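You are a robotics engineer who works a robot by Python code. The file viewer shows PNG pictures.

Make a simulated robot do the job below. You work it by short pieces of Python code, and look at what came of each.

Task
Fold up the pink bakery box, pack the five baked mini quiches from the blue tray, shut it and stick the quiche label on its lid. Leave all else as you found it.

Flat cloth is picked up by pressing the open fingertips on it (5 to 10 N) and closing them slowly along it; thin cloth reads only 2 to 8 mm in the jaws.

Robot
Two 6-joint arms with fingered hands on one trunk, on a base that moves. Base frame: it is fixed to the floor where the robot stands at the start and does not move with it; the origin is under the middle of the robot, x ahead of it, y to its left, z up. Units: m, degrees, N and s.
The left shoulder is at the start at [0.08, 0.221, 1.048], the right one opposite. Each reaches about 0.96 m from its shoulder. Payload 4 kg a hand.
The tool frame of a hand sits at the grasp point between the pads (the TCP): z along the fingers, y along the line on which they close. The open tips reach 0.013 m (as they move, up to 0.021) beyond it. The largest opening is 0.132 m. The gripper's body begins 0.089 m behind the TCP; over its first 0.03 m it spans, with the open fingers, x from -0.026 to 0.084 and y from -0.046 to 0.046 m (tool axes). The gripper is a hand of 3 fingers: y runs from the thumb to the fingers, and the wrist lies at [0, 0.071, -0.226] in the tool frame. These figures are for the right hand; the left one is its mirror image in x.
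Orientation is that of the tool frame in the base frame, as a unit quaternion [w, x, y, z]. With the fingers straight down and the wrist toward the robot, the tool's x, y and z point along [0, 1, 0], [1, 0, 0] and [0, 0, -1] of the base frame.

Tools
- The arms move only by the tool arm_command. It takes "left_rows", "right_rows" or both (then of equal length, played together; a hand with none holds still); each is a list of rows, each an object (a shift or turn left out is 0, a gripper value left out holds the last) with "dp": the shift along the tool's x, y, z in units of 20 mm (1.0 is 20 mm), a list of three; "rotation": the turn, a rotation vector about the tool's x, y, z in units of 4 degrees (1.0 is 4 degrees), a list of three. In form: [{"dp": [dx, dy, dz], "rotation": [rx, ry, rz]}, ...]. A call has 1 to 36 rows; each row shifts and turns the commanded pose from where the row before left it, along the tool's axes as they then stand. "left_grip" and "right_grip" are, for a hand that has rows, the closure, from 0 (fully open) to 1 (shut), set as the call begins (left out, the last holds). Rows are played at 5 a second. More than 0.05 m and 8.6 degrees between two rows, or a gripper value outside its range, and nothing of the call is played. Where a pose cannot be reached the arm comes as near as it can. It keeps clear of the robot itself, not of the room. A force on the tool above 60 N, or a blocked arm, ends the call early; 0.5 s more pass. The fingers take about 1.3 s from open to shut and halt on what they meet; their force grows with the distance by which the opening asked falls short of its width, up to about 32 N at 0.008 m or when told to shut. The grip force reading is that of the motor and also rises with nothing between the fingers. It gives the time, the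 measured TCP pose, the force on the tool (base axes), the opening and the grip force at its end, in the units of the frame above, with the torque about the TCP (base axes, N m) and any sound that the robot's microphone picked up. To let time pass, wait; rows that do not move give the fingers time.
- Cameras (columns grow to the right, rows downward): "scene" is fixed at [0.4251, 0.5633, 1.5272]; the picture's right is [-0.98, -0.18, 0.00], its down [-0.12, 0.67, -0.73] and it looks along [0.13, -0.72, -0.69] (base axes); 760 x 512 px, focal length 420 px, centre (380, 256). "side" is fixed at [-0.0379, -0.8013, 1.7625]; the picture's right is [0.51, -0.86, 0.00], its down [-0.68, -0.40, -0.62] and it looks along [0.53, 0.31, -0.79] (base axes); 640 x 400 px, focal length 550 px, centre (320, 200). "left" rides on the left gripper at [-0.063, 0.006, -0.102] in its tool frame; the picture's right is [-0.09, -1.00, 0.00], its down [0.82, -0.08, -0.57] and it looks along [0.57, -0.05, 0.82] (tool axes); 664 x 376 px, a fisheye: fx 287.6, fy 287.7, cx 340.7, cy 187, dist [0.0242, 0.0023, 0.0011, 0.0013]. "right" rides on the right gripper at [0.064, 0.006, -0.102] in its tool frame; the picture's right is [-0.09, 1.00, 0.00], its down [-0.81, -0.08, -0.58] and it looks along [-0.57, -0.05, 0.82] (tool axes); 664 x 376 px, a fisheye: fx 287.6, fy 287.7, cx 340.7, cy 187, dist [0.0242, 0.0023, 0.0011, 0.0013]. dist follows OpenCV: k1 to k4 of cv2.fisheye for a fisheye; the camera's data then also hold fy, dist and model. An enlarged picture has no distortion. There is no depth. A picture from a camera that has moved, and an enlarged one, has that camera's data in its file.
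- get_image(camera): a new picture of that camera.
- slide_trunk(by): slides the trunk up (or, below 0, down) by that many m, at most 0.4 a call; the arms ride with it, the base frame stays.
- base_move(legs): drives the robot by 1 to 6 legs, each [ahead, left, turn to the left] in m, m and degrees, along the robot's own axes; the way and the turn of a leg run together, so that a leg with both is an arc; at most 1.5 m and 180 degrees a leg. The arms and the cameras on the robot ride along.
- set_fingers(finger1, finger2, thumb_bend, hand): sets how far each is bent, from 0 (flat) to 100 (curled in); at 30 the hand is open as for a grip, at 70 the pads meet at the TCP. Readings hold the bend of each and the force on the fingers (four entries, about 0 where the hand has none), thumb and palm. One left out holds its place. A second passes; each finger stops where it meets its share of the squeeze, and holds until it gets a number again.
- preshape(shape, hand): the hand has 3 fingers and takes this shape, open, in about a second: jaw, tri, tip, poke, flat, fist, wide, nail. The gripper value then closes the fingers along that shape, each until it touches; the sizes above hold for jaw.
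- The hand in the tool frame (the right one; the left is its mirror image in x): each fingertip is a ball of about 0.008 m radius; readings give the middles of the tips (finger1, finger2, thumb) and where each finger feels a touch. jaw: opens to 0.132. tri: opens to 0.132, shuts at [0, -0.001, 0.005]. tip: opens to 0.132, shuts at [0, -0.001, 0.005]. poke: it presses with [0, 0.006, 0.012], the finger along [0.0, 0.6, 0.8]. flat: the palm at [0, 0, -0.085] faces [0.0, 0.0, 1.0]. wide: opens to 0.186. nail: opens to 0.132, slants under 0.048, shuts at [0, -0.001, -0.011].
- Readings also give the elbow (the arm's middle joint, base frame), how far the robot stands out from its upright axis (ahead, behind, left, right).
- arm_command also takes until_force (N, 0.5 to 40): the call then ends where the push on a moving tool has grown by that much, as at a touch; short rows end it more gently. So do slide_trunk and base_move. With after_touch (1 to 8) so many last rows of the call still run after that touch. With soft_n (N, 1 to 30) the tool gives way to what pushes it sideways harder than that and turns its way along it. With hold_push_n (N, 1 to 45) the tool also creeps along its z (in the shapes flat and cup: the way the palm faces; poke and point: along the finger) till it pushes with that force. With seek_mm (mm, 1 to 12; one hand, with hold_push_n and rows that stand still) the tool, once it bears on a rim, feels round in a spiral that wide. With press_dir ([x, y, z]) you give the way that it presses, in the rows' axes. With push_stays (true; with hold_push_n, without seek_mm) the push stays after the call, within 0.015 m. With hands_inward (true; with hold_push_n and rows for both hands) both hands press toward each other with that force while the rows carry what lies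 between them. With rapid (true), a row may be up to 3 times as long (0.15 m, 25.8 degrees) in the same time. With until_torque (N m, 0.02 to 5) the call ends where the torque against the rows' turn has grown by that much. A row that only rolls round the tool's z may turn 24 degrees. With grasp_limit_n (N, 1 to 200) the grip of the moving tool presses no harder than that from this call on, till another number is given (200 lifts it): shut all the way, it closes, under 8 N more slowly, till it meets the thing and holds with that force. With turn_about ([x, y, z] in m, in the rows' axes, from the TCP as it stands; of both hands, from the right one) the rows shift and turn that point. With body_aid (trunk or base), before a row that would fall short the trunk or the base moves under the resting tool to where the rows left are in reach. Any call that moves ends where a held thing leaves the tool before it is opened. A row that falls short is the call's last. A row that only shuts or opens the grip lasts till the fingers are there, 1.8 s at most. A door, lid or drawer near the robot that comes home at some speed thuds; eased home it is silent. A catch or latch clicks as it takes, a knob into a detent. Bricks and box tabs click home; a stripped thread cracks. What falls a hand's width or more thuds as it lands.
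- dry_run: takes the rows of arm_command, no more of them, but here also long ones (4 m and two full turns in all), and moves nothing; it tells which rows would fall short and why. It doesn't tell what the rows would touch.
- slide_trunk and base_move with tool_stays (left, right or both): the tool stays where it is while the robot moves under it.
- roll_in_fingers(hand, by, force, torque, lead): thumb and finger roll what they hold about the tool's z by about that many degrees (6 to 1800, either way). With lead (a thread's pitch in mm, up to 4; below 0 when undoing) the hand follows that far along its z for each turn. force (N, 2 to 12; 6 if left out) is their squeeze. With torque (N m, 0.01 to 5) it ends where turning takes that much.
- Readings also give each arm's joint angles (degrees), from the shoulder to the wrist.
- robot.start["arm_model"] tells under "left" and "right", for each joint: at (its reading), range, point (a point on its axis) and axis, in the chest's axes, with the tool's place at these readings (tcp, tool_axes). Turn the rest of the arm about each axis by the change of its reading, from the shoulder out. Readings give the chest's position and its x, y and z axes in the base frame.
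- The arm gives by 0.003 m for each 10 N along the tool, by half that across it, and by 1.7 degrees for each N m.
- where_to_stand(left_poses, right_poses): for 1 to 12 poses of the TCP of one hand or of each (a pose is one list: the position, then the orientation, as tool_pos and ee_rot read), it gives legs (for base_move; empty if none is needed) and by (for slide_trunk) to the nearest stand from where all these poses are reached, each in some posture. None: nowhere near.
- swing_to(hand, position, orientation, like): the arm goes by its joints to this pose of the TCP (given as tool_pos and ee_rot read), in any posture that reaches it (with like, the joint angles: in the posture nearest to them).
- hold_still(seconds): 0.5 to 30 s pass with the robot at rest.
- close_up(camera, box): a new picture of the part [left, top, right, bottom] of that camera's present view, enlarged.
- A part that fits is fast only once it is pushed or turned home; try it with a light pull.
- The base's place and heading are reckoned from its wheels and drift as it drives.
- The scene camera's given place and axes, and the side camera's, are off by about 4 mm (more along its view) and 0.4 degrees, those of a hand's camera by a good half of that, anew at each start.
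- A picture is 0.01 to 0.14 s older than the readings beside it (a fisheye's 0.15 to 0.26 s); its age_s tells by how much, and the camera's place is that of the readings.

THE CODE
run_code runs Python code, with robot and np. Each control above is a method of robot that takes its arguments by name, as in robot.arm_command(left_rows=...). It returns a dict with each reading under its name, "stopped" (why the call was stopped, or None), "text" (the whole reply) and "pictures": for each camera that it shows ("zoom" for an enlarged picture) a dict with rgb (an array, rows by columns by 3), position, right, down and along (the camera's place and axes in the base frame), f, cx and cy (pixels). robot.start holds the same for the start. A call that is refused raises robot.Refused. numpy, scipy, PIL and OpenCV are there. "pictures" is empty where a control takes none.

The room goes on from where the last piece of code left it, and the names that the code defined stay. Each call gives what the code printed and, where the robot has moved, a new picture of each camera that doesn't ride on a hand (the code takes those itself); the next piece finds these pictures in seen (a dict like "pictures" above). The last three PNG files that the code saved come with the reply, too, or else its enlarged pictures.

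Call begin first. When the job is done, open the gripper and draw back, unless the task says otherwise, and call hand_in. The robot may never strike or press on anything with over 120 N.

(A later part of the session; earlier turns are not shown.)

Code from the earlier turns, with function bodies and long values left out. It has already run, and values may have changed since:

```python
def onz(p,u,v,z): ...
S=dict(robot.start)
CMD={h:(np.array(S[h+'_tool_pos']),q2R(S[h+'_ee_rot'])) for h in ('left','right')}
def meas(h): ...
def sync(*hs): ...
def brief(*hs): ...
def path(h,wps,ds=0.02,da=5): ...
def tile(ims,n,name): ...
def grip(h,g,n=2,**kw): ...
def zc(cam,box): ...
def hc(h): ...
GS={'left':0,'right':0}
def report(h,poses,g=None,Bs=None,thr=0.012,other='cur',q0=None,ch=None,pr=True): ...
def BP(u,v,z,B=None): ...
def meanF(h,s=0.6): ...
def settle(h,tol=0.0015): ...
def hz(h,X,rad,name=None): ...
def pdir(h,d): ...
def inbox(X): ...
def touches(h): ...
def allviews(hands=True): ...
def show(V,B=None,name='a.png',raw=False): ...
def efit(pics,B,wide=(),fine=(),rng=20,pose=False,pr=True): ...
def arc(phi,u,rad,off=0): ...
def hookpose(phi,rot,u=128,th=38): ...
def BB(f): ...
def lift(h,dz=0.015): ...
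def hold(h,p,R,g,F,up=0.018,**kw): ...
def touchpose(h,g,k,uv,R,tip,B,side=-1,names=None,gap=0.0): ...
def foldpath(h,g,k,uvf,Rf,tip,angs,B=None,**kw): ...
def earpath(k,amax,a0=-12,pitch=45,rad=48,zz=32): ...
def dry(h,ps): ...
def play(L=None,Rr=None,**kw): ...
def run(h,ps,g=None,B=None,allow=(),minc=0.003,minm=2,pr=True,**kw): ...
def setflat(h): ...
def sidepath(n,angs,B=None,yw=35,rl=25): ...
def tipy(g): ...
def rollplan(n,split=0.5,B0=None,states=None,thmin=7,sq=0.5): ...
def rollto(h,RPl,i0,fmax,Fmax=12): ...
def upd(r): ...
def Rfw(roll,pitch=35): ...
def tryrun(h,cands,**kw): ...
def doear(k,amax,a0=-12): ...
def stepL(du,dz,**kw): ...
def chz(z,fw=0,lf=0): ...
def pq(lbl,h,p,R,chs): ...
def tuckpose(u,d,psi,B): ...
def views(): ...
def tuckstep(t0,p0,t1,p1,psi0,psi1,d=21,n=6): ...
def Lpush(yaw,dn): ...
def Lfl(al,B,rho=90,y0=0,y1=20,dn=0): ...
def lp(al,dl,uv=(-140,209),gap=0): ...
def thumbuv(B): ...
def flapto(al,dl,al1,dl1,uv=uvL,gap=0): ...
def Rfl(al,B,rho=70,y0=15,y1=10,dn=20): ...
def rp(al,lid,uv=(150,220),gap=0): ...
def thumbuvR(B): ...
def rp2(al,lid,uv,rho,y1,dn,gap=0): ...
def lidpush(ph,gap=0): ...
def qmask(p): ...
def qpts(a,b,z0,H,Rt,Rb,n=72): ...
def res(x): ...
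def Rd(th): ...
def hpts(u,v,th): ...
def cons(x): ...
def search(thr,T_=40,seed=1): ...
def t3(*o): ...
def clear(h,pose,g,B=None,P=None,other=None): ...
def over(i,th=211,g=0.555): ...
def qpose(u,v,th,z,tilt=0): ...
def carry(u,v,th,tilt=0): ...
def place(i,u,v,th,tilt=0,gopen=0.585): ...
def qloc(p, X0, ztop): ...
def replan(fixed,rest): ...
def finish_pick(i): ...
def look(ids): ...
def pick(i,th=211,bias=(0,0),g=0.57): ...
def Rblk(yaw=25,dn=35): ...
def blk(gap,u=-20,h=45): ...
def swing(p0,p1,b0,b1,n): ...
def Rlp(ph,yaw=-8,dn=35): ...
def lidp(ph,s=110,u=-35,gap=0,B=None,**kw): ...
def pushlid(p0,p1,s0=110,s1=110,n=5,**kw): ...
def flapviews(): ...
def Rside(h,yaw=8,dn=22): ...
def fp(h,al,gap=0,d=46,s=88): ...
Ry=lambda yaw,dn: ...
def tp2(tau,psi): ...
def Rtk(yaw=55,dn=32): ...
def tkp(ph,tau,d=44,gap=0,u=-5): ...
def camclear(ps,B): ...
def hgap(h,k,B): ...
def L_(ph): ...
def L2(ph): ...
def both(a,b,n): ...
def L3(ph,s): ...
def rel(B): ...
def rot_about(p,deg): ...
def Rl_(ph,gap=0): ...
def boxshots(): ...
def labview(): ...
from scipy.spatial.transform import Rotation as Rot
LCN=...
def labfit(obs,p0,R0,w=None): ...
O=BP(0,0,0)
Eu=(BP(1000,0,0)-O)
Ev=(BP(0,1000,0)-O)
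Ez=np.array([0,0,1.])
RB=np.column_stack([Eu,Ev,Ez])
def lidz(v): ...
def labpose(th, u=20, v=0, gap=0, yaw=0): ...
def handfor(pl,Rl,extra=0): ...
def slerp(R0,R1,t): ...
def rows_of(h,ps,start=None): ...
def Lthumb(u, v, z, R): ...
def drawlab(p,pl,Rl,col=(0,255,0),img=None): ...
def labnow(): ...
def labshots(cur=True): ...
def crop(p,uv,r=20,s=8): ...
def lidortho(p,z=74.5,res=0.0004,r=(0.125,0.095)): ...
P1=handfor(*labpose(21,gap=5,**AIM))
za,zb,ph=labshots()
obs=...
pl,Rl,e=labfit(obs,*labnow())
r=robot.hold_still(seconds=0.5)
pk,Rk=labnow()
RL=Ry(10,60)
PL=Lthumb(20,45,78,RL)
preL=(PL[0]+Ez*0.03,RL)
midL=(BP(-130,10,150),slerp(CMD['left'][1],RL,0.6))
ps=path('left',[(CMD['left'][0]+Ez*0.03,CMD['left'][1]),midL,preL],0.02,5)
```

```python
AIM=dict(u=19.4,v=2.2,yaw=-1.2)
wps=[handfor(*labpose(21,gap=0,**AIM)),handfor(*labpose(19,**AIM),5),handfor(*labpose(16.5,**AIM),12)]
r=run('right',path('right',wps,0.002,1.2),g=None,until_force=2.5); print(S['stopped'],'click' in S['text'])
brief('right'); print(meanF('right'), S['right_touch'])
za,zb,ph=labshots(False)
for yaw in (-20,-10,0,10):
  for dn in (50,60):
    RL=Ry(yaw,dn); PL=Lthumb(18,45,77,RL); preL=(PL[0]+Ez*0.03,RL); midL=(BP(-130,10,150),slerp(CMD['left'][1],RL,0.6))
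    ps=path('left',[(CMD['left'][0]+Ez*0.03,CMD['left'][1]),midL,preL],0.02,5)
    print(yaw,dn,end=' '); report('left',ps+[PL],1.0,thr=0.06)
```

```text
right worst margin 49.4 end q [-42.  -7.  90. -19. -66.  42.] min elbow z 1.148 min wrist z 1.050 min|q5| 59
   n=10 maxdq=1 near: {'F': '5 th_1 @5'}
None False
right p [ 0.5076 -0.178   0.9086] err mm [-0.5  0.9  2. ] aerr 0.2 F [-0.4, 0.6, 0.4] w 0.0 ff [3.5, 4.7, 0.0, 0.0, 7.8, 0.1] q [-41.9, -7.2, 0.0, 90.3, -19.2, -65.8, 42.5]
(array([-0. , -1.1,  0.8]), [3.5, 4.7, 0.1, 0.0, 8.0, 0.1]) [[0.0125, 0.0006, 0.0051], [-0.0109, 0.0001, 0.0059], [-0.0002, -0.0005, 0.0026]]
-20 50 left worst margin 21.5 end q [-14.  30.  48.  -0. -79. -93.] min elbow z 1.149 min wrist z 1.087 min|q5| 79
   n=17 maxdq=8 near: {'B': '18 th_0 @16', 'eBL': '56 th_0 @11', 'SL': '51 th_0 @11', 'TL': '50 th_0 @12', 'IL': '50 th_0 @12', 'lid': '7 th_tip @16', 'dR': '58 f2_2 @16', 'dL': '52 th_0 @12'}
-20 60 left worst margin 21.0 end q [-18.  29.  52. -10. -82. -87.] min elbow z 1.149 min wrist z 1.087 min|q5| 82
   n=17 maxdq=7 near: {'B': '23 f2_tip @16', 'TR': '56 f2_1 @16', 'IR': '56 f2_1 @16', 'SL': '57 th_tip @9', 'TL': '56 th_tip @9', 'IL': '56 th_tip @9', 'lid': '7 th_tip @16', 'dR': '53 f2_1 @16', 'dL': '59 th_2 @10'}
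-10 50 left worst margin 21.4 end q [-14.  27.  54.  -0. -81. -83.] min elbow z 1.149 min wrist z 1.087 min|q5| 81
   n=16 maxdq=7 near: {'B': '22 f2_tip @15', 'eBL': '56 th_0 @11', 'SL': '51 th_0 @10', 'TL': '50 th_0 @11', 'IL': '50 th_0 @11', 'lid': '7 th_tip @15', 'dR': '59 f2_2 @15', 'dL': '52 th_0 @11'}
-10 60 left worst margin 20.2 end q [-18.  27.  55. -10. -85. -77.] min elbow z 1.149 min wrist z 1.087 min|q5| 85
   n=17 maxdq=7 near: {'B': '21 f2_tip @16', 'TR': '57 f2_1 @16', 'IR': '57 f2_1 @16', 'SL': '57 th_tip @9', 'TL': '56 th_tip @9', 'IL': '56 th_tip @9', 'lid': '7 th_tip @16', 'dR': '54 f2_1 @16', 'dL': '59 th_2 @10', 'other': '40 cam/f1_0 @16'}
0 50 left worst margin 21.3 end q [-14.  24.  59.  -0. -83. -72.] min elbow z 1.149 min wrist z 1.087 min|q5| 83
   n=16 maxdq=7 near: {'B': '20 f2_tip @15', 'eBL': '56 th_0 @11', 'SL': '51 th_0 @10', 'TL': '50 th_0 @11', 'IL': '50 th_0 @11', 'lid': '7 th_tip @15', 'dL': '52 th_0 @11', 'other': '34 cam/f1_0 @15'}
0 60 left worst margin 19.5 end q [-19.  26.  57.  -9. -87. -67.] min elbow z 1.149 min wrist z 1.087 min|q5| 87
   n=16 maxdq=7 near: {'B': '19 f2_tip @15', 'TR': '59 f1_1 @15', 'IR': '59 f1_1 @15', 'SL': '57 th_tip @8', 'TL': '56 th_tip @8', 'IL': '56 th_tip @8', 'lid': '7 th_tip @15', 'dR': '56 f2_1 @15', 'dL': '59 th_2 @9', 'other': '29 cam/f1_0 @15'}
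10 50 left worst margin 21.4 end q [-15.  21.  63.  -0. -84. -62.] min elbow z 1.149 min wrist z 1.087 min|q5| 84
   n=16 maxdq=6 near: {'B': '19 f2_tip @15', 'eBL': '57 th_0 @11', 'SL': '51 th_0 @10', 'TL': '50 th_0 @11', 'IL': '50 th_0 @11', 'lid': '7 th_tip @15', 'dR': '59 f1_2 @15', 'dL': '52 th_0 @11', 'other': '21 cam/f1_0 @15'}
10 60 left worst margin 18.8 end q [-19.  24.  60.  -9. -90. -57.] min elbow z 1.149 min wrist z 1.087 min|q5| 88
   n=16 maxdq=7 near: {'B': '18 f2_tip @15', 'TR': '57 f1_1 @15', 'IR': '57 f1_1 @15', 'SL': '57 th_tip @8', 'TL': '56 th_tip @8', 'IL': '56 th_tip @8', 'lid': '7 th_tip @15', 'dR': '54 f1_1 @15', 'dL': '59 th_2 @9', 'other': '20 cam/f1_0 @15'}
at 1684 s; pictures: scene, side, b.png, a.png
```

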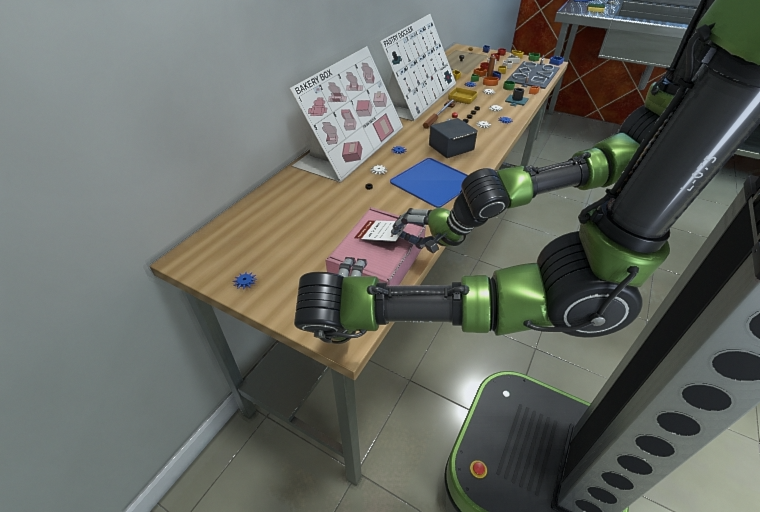

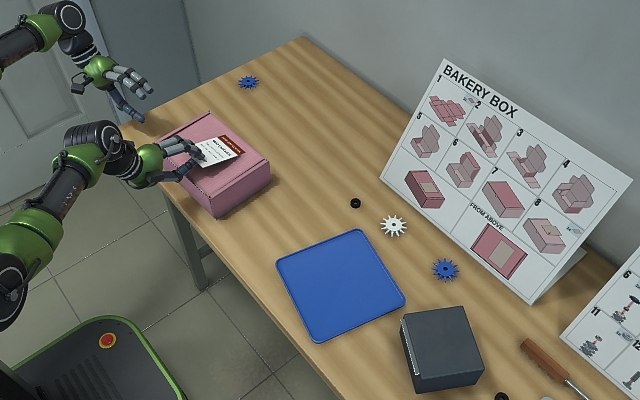

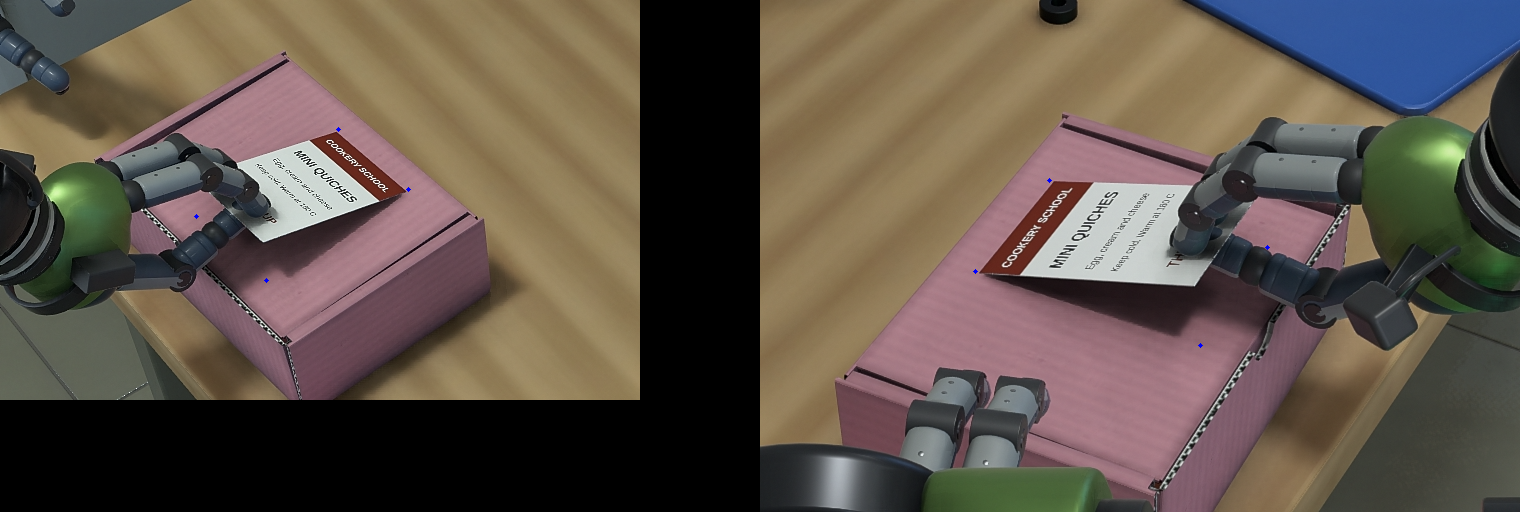

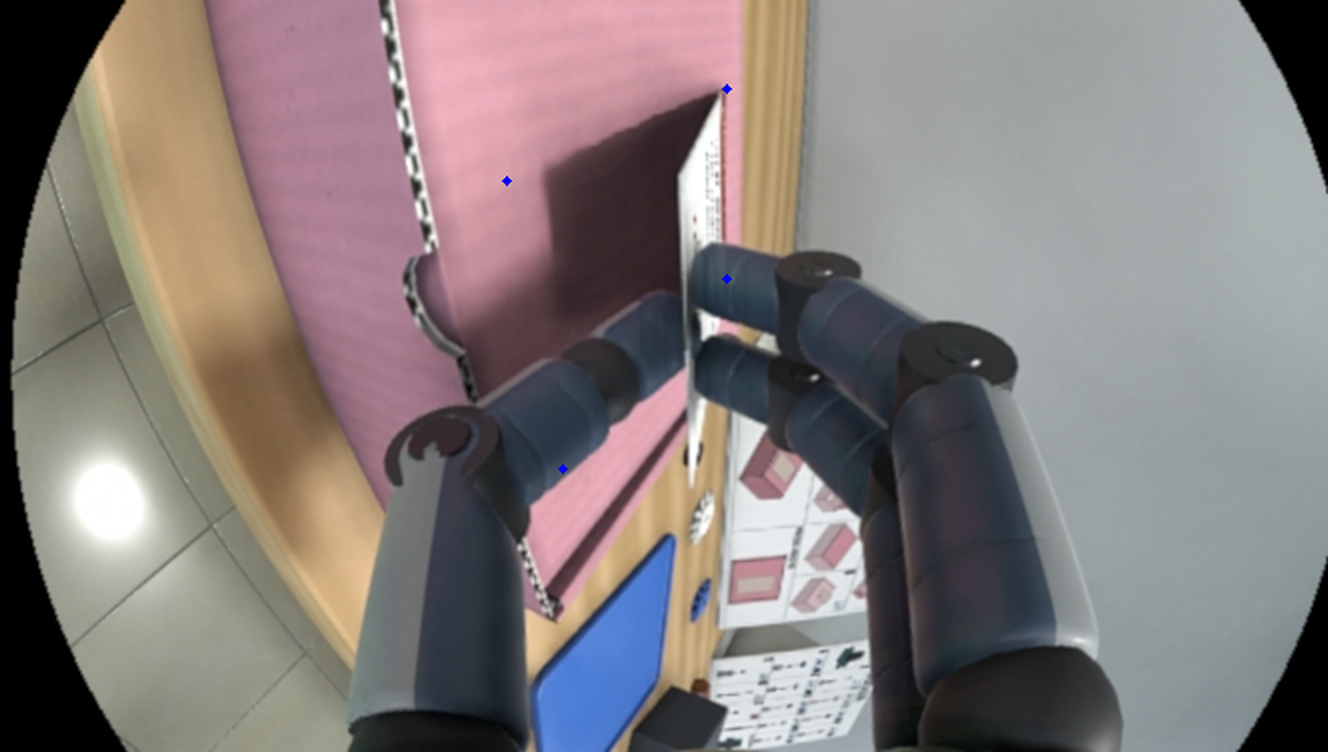

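```python
obs=[(za,'TL',(335,132),1),(za,'TR',(406,193),1),(za,'BR',(264,242),1),(zb,'TL',(221,273),1),(zb,'TR',(296,181),1),(zb,'BL',(435,286),1)]
pl,Rl,e=labfit(obs,*labnow()); print(np.round(e,1))
for k in LCN: print(k,np.round(inbox(pl+Rl@LCN[k]),1))
RL=Ry(-15,58); PL=Lthumb(19,46,77,RL); preL=(PL[0]+Ez*0.02,RL); midL=(BP(-130,10,150),slerp(CMD['left'][1],RL,0.6))
ps=path('left',[(CMD['left'][0]+Ez*0.03,CMD['left'][1]),midL,(PL[0]+Ez*0.05-Eu*0.01,RL),preL],0.02,5)
r=run('left',ps,g=1.0); print(S['stopped'])
settle('left',0.0007); brief('left','right'); print(S['left_fingertips'])
def labshots2():
    za=zc('side',[150,95,290,215]); zb=zc('scene',[320,185,450,285]); ph=hc('right'); pL=hc('left')
    tile([za['rgb'],zb['rgb']],2,'b.png'); tile([ph['rgb'],pL['rgb']],2,'a.png')
    return za,zb,ph,pL
za,zb,ph,pL=labshots2()
```

```text
[ 1.4  1.   0.6 -0.4 -2.4  0.4 -1.   0.3 -1.1  0.3  1.2 -0.9]
BL [-17.2 -54.2 108.5]
BR [ 58.8 -54.3 108.7]
TL [-16.8  55.3  73.2]
TR [59.2 55.1 73.5]
left worst margin 20.8 end q [-17.  28.  58.  -8. -86. -84.] min elbow z 1.149 min wrist z 1.087 min|q5| 86
   n=18 maxdq=4 near: {}
None
left p [ 0.5914 -0.2082  0.915 ] err mm [-1.3  0.8 -0.7] aerr 0.2 F [-0.1, -0.6, -0.3] w 0.0 ff [0.0, 0.0, 0.0, 0.1, 0.0, 0.0] q [-17.4, 26.9, 0.0, 59.4, -8.0, -86.8, -83.8]
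right p [ 0.5074 -0.1791  0.9066] err mm [-0.7 -0.2 -0. ] aerr 0.4 F [0.9, -0.7, 0.4] w 0.0 ff [3.7, 4.3, 0.0, 0.0, 7.6, 0.0] q [-42.0, -7.3, 0.0, 90.4, -19.3, -65.8, 42.6]
[[-0.0115, 0.001, 0.0046], [0.0122, 0.003, 0.0035], [0.0003, 0.0006, 0.0015]]
at 1689 s; pictures: scene, side, b.png, a.png
```

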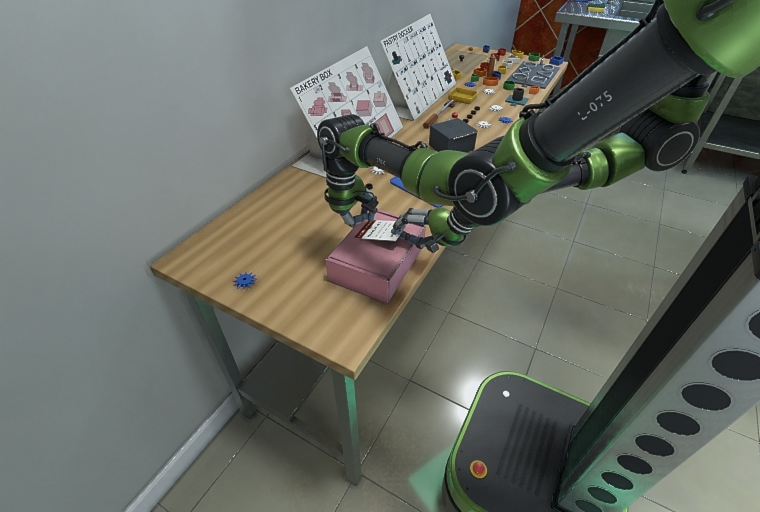

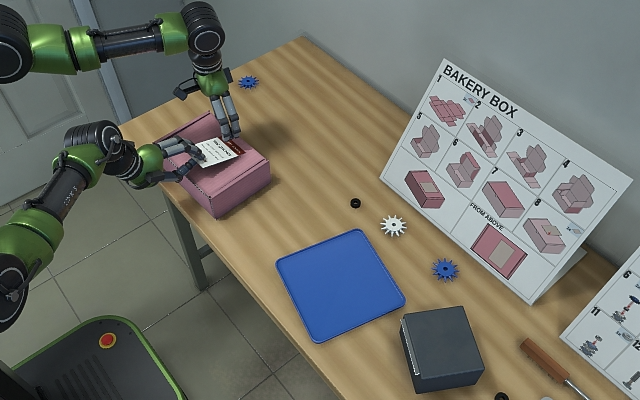

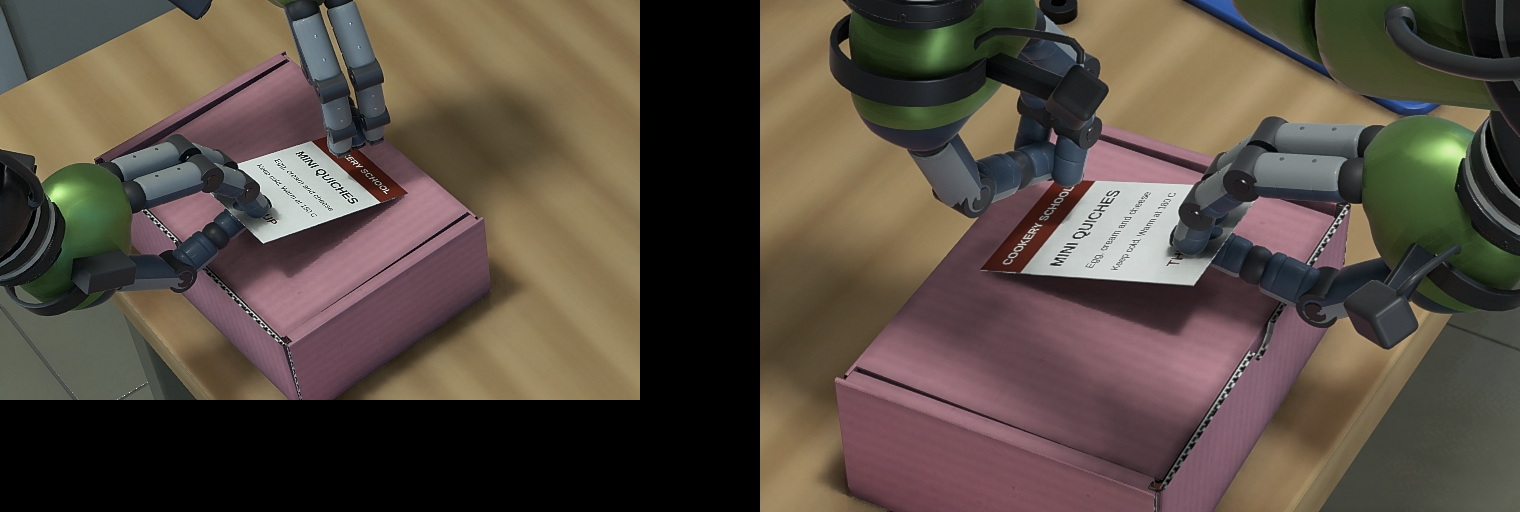

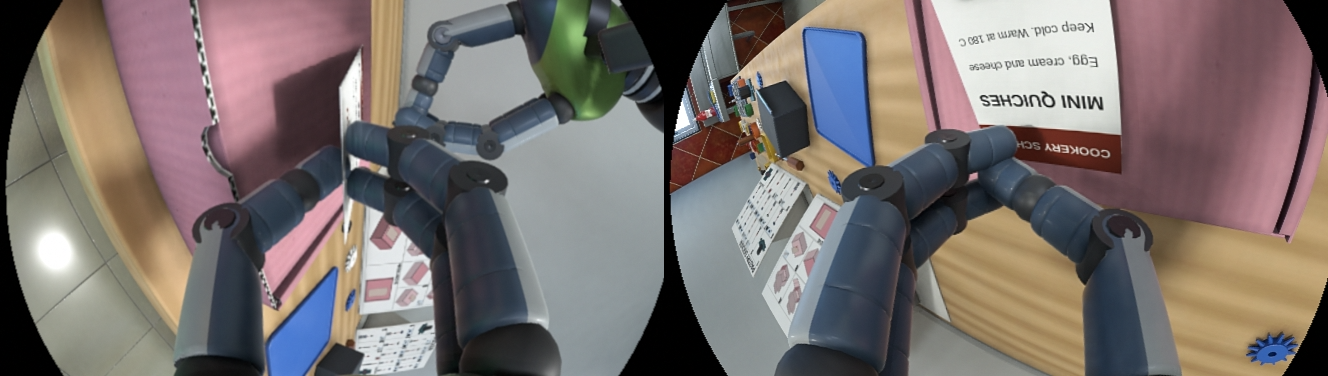

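```python
grip('left',0.9,4); GS['left']=0.9
tp=np.array(S['left_fingertips']); print(tp)
TH_=tp[2].copy()
PL=Lthumb(19,47,74,RL); preL=(PL[0]+Ez*0.012,RL)
r=run('left',path('left',[preL],0.005,3),g=None,until_force=2); print(S['stopped'])
settle('left',0.0007)
pm,Rm=meas('left'); print([np.round(inbox(pm+Rm@t),1) for t in np.array(S['left_fingertips'])])
FL0=meanF('left')[0]; print(FL0)
r=run('left',path('left',[PL],0.001,3),g=None,allow=('lid',),until_force=1.5); print(S['stopped'],'click' in S['text'])
pm,Rm=meas('left'); print([np.round(inbox(pm+Rm@t),1) for t in np.array(S['left_fingertips'])])
print(meanF('left'),meanF('right'))
za,zb,ph,pL=labshots2()
```

```text
[[-0.0118  0.014   0.0054]
 [ 0.0117  0.0132  0.0046]
 [ 0.0001 -0.016   0.0042]]
left worst margin 29.0 end q [-18.  28.  56.  -8. -85. -83.] min elbow z 1.208 min wrist z 1.138 min|q5| 85
   n=2 maxdq=1 near: {}
None
[array([ 41. ,  28.4, 108.9]), array([ 46. ,  51.4, 109.3]), array([18.9, 46.7, 94.1])]
[-0.6 -0.  -0.5]
left worst margin 29.9 end q [-18.  29.  53.  -8. -83. -82.] min elbow z 1.210 min wrist z 1.126 min|q5| 83
   n=12 maxdq=0 near: {'lid': '1 th_tip @11'}
NEW KEY stopped in row 10 (left hand) the force on the tool changed by as much as was asked; the commanded pose now lies on the row's line, as far along as the tool got
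stopped in row 10 (left hand): the force on the tool changed by as much as was asked; the commanded pose now lies on the row's line, as far along as the tool got False
[array([ 41.8,  28.1, 101.5]), array([ 46.8,  51.1, 101.9]), array([20. , 45.9, 87.5])]
(array([-0.2, -0.2,  1.7]), [0.0, 0.0, 0.1, 0.0, 1.4, 0.1]) (array([-0.1,  0.2, -0.5]), [3.8, 3.8, 0.0, 0.0, 7.4, 0.0])
at 1696 s; pictures: scene, side, b.png, a.png
```

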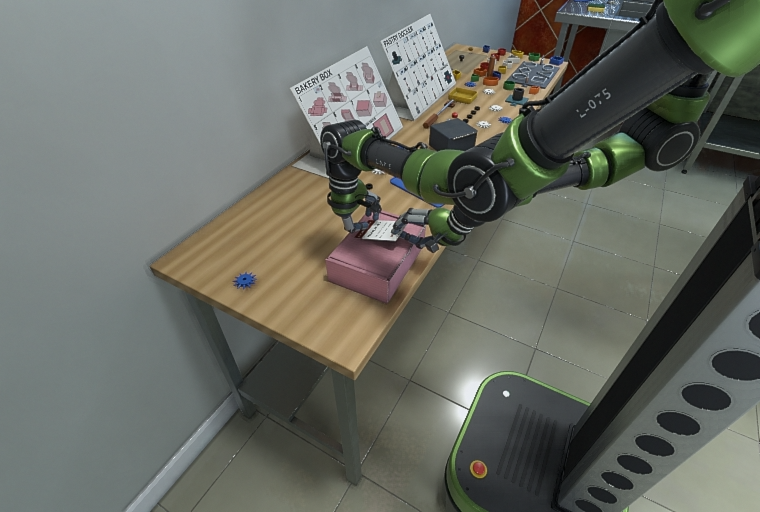

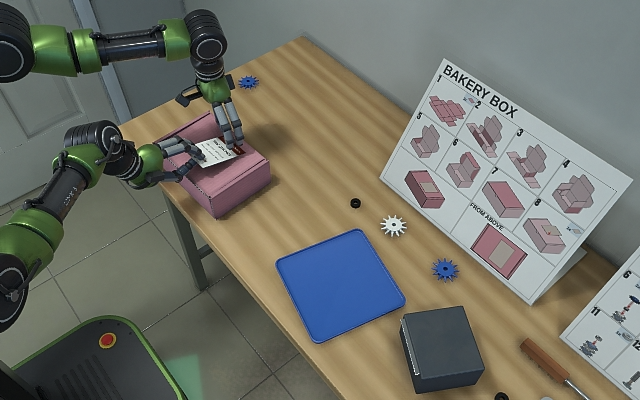

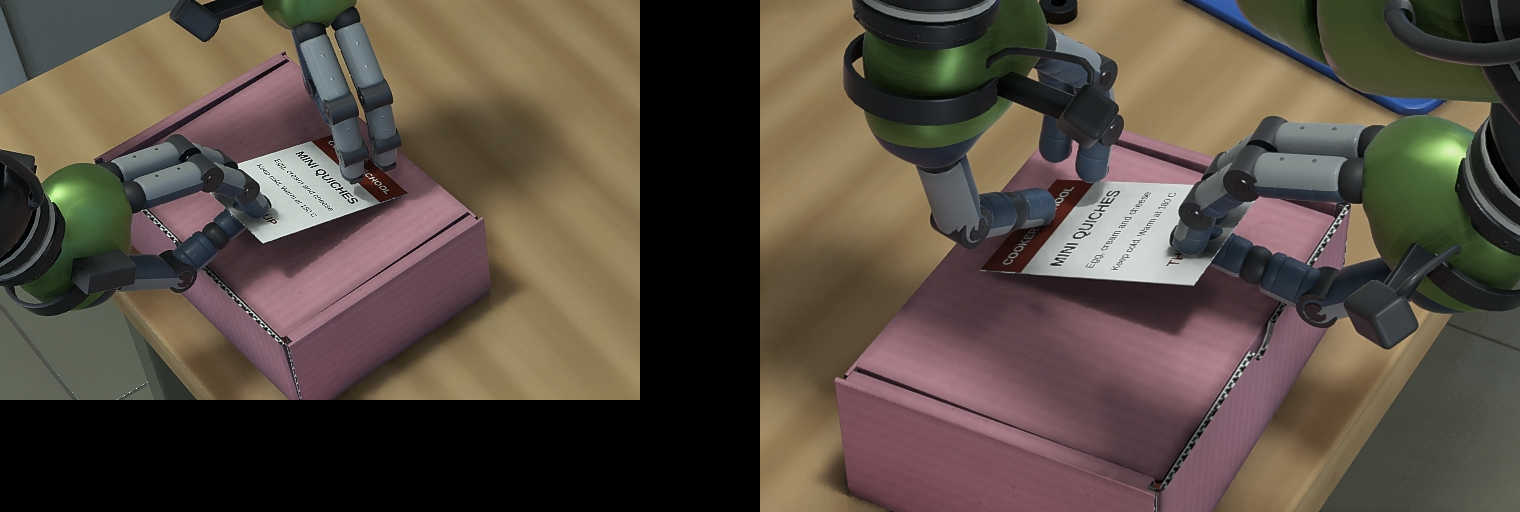

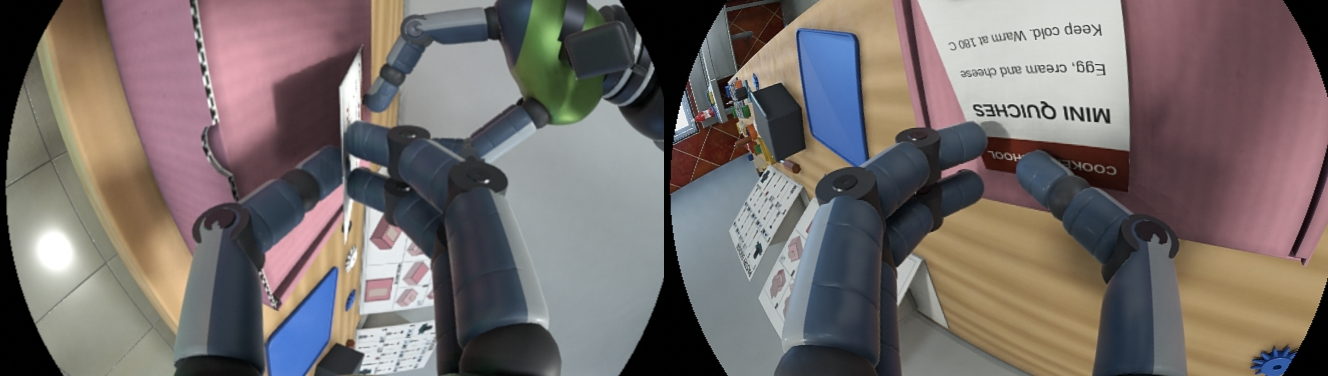

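```python
pdL=list(CMD['left'][1].T@np.array([0,0,-1.]))
r=robot.arm_command(left_rows=[{'dp':[0,0,0]}]*5,hold_push_n=2.5,press_dir=pdL,push_stays=True); upd(r)
print(r['stopped'],r.get('heard'),r.get('left_still pressing with'),r['left_finger forces'])
r=robot.set_fingers(hand='right',finger1=58,finger2=58); upd(r)
print(r['stopped'],r.get('heard'),r['right_fingertips'],r['right_finger forces'],r['left_finger forces'],r.get('left_still pressing with'))
za,zb,ph,pL=labshots2()
pm,Rm=meas('right'); tR=np.array(S['right_fingertips'])[2]; print('thumb',np.round(inbox(pm+Rm@tR),1))
```

```text
None None 2.5 [0.0, 0.0, 0.1, 0.0, 2.4, 0.0]
None None [[0.0113, 0.017, 0.0038], [-0.0122, 0.0165, 0.004], [0.0006, -0.0077, 0.0038]] [0.0, 0.1, 0.1, 0.0, 0.4, 0.0] [0.1, 0.0, 0.1, 0.0, 2.6, 0.1] 2.5
thumb [ 18.6 -45.4  95.1]
at 1698 s; pictures: scene, side, b.png, a.png
```

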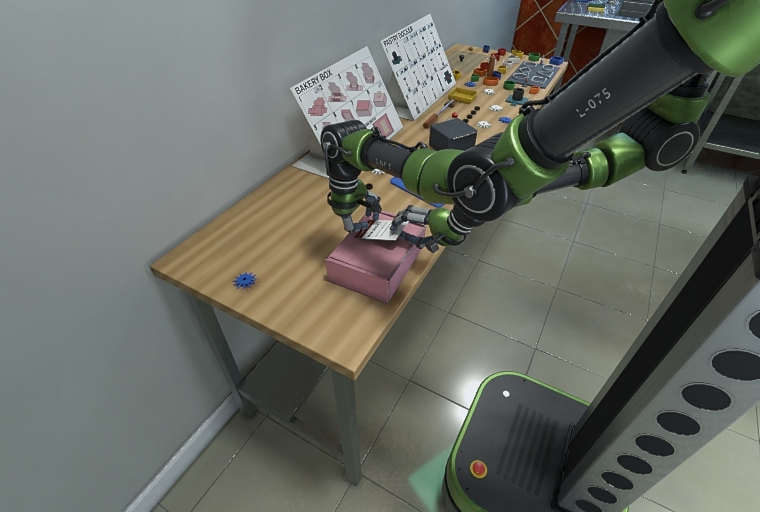

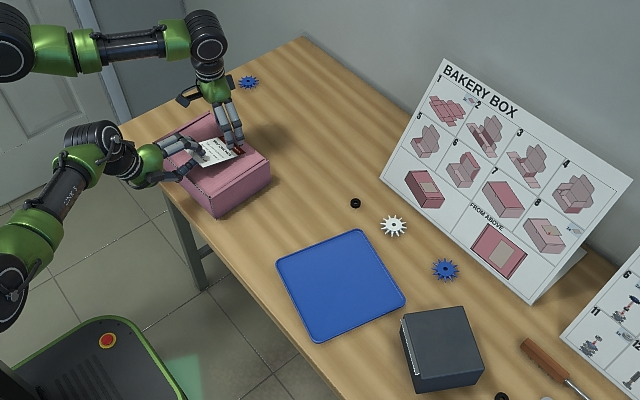

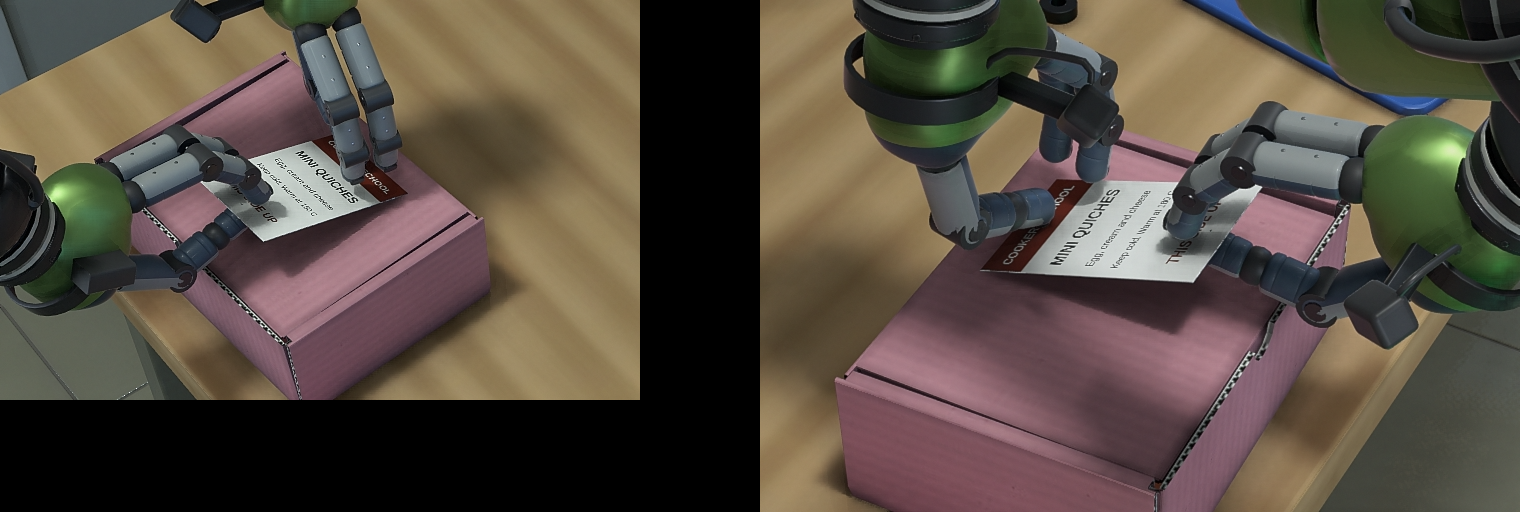

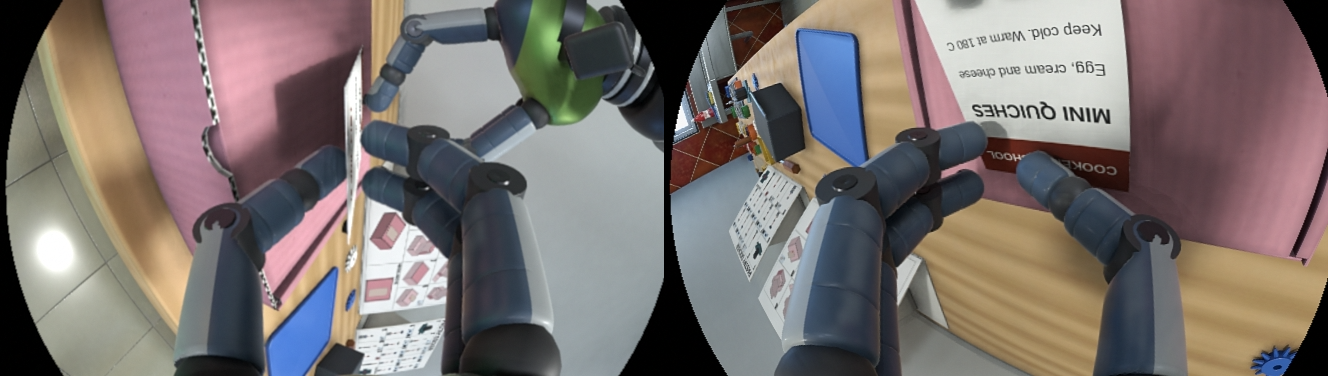

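```python
sync('right') if False else None
pc,Rc=CMD['right']; c0=pc+Rc@tR; print(np.round(inbox(c0),1))
def Rth(dv,dz,dp):
    Rn_=Rot.from_rotvec(-Eu*np.radians(dp)).as_matrix()@Rc
    return c0+Ev*dv/1000+Ez*dz/1000-Rn_@tR,Rn_
wps=[Rth(-3,-3,8),Rth(-6,-6,14),Rth(-16,-6.5,14),Rth(-26,-6.5,14)]
for P in wps:
    c=clear('right',P,1.0); print(np.round(np.degrees(np.arcsin(-P[1][2,2]))),{k:(round(v[0]*1000,1),v[1]) for k,v in c.items() if v[0]<0.04})
ps=path('right',wps,0.0015,1.2); print(len(ps)); report('right',ps,0.85,thr=0.04); report('right',ps,1.0,thr=0.04)
```

```text
[ 18.2 -44.8  95.2]
33.0 {'F': (8.8, 'th_1'), 'lid': (14.1, 'th_1'), 'tuck': (14.1, 'th_1')}
39.0 {'F': (10.1, 'th_1'), 'lid': (13.4, 'th_tip'), 'tuck': (14.5, 'th_1')}
39.0 {'F': (10.7, 'th_1'), 'lid': (13.1, 'th_tip'), 'tuck': (13.7, 'th_2')}
39.0 {'F': (10.3, 'th_2'), 'lid': (13.4, 'th_tip'), 'tuck': (13.4, 'th_tip')}
26
right worst margin 33.9 end q [-40.  -6.  94.  -9. -81.  35.] min elbow z 1.146 min wrist z 1.070 min|q5| 67
   n=26 maxdq=1 near: {'F': '-2 th_tip @25', 'lid': '1 th_tip @18', 'tuck': '1 th_tip @20', 'other': '36 f1_0/cam @11'}
right worst margin 33.9 end q [-40.  -6.  94.  -9. -81.  35.] min elbow z 1.146 min wrist z 1.070 min|q5| 67
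   n=26 maxdq=1 near: {'F': '6 th_1 @0', 'lid': '12 th_1 @0', 'tuck': '12 th_1 @0'}
at 1698 s; pictures: none, as the robot has not moved
```

```python
wps=[Rth(-2,-3,8),Rth(-4,-9,14),Rth(-16,-9.5,14),Rth(-26,-8,14)]
ps=path('right',wps,0.0015,1.2); print(len(ps))
r=run('right',ps,g=None,until_force=3)
print(S['stopped'],'click' in S['text'],'thud' in S['text'],S['right_fingertips'],S['right_finger forces'],S['left_finger forces'],'still pressing' in S['text'])
r=robot.hold_still(seconds=1.0); upd(r); print(r.get('heard'),r['left_finger forces'],r.get('left_still pressing with'))
pm,Rm=meas('left'); print([np.round(inbox(pm+Rm@t),1) for t in np.array(S['left_fingertips'])])
za,zb,ph,pL=labshots2()
```

```text
28
right worst margin 34.1 end q [-40.  -6.  93.  -9. -81.  35.] min elbow z 1.146 min wrist z 1.070 min|q5| 67
   n=28 maxdq=1 near: {'F': '6 th_1 @0', 'lid': '10 th_tip @20', 'tuck': '11 th_2 @20'}
None False False [[0.0123, 0.0285, 0.0047], [-0.0121, 0.0286, 0.0056], [0.0006, -0.0077, 0.0038]] [0.1, 0.1, 0.0, 0.0, 0.0, 0.1] [0.1, 0.0, 0.0, 0.0, 0.5, 0.1] True
None [0.0, 0.1, 0.1, 0.0, 1.1, 0.0] 2.5
[array([40.3, 28.4, 96.1]), array([45.3, 51.4, 96.5]), array([18.9, 46.6, 82.2])]
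at 1705 s; pictures: scene, side, b.png, a.png
```

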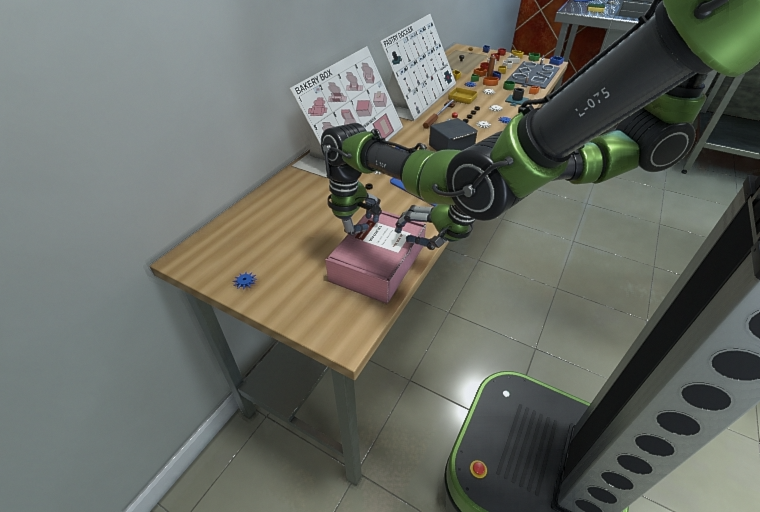

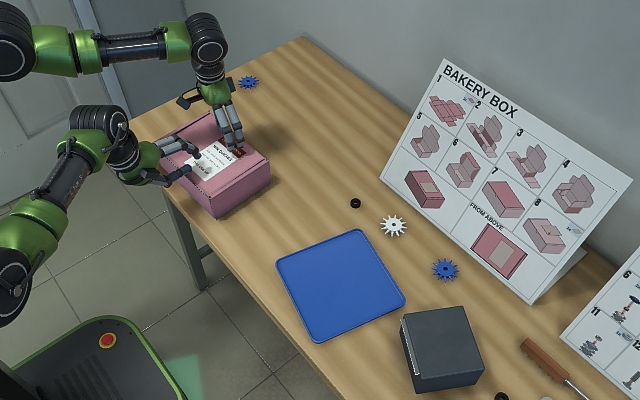

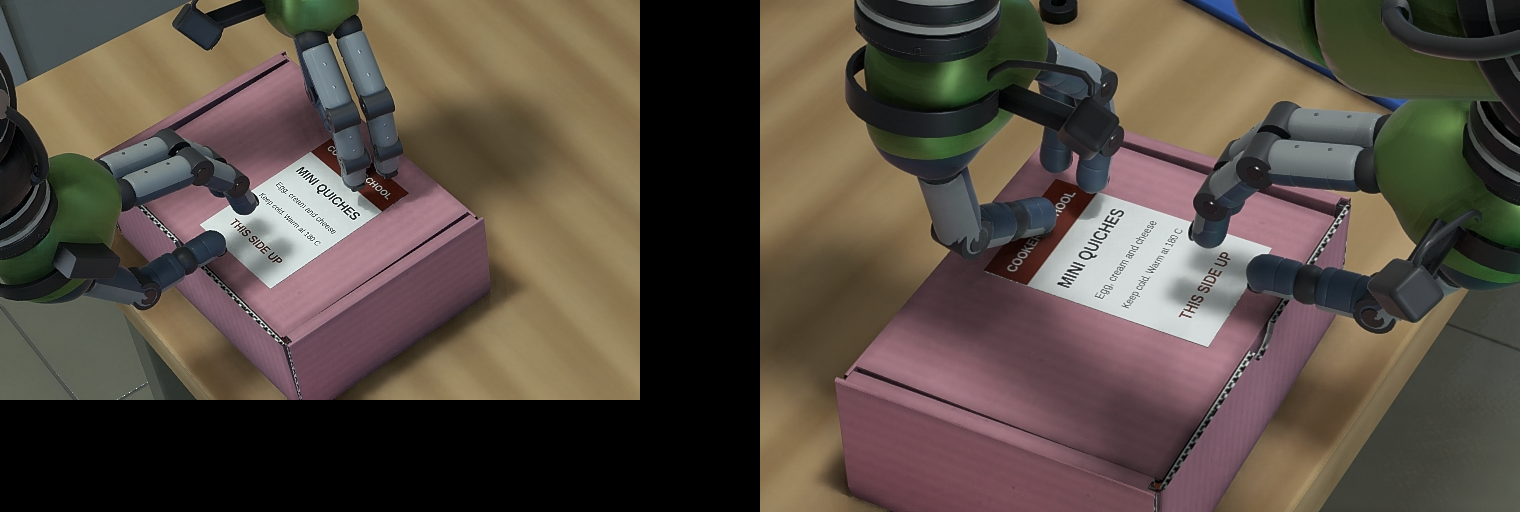

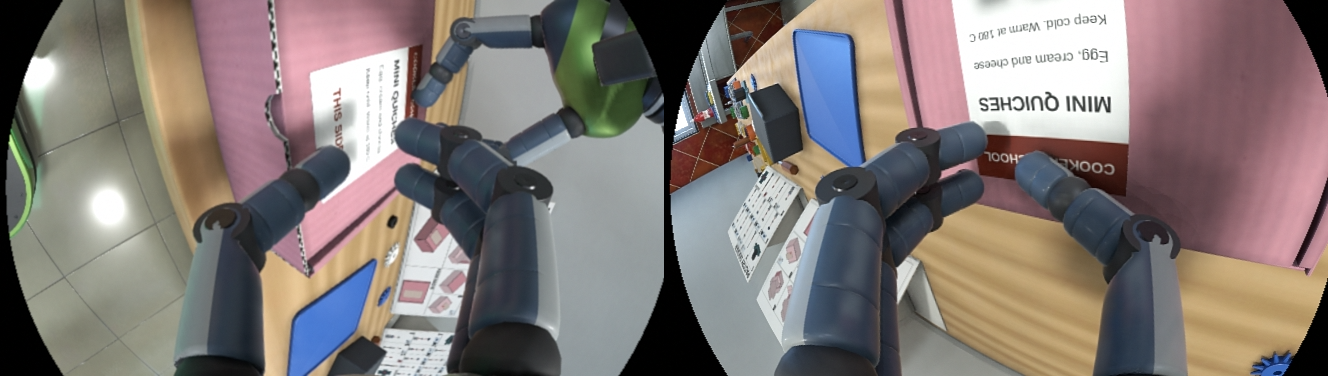

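```python
tile([lidortho(za,73),lidortho(zb,73)],2,'c.png')
for p,obs in ((za,{'BR':(272,287),'BL':(201,221),'TR':(408,193)}),(zb,{'TL':(225,271),'BL':(450,347),'BR':(511,248)})):
    for k,uv in obs.items():
        print(k,np.round(inbox(onz(p,uv,O[2]+0.072)),1))
```

```text
Traceback (most recent call last):
  File "code202", line 4, in <module>
    print(k,np.round(inbox(onz(p,uv,O[2]+0.072)),1))
                           ~~~^^^^^^^^^^^^^^^^^
TypeError: onz() missing 1 required positional argument: 'z'
at 1705 s; pictures: c.png
```

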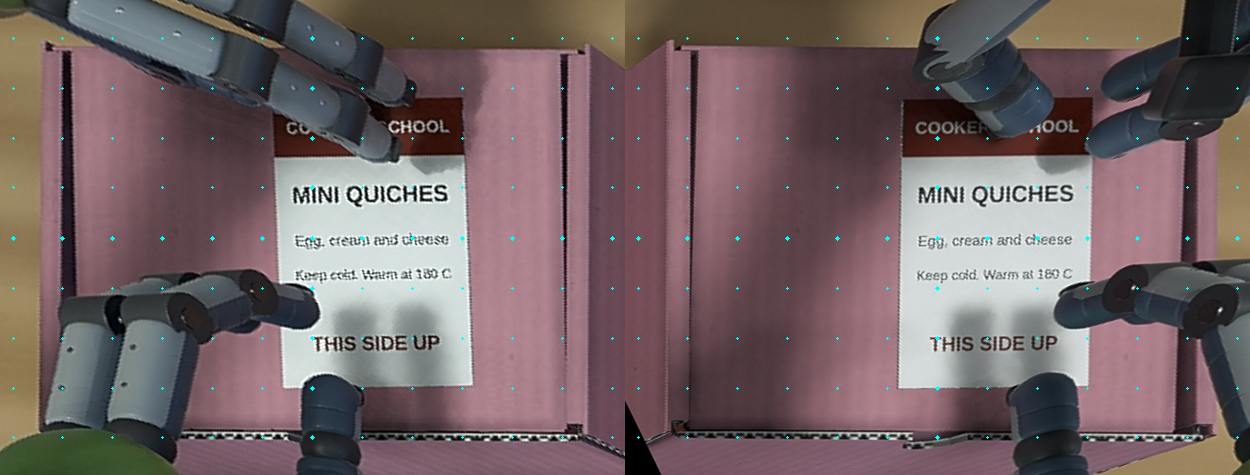

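```python
pc,Rc=CMD['right']
r=run('right',path('right',[(pc+Ez*0.03-Ev*0.01,Rc),(pc+Ez*0.06-Ev*0.01+Eu*0.12,Rc)],0.012,3),g=None,until_force=4); print(S['stopped'],'click' in S['text'])
for F in (4,7):
    r=robot.arm_command(left_rows=[{'dp':[0,0,0]}]*10,hold_push_n=F,press_dir=pdL); upd(r)
    pm,Rm=meas('left')
    print(F,r['stopped'],r.get('heard'),r['left_finger forces'],r['left_mean force'],np.round(inbox(pm+Rm@np.array(S['left_fingertips'])[2]),1))
za,zb,ph,pL=labshots2()
```

```text
right worst margin 27.5 end q [-20. -16. 113.  -6. -87.  15.] min elbow z 1.146 min wrist z 1.106 min|q5| 83
   n=14 maxdq=2 near: {}
None False
4 None None [0.0, 0.0, 0.1, 0.1, 3.7, 0.0] [-0.28, -0.01, 3.77] [18.8 48.6 82.5]
7 None None [0.1, 0.0, 0.0, 0.0, 7.8, 0.1] [-0.67, 0.77, 6.51] [19.4 47.  81.9]
at 1716 s; pictures: scene, side, b.png, a.png
```

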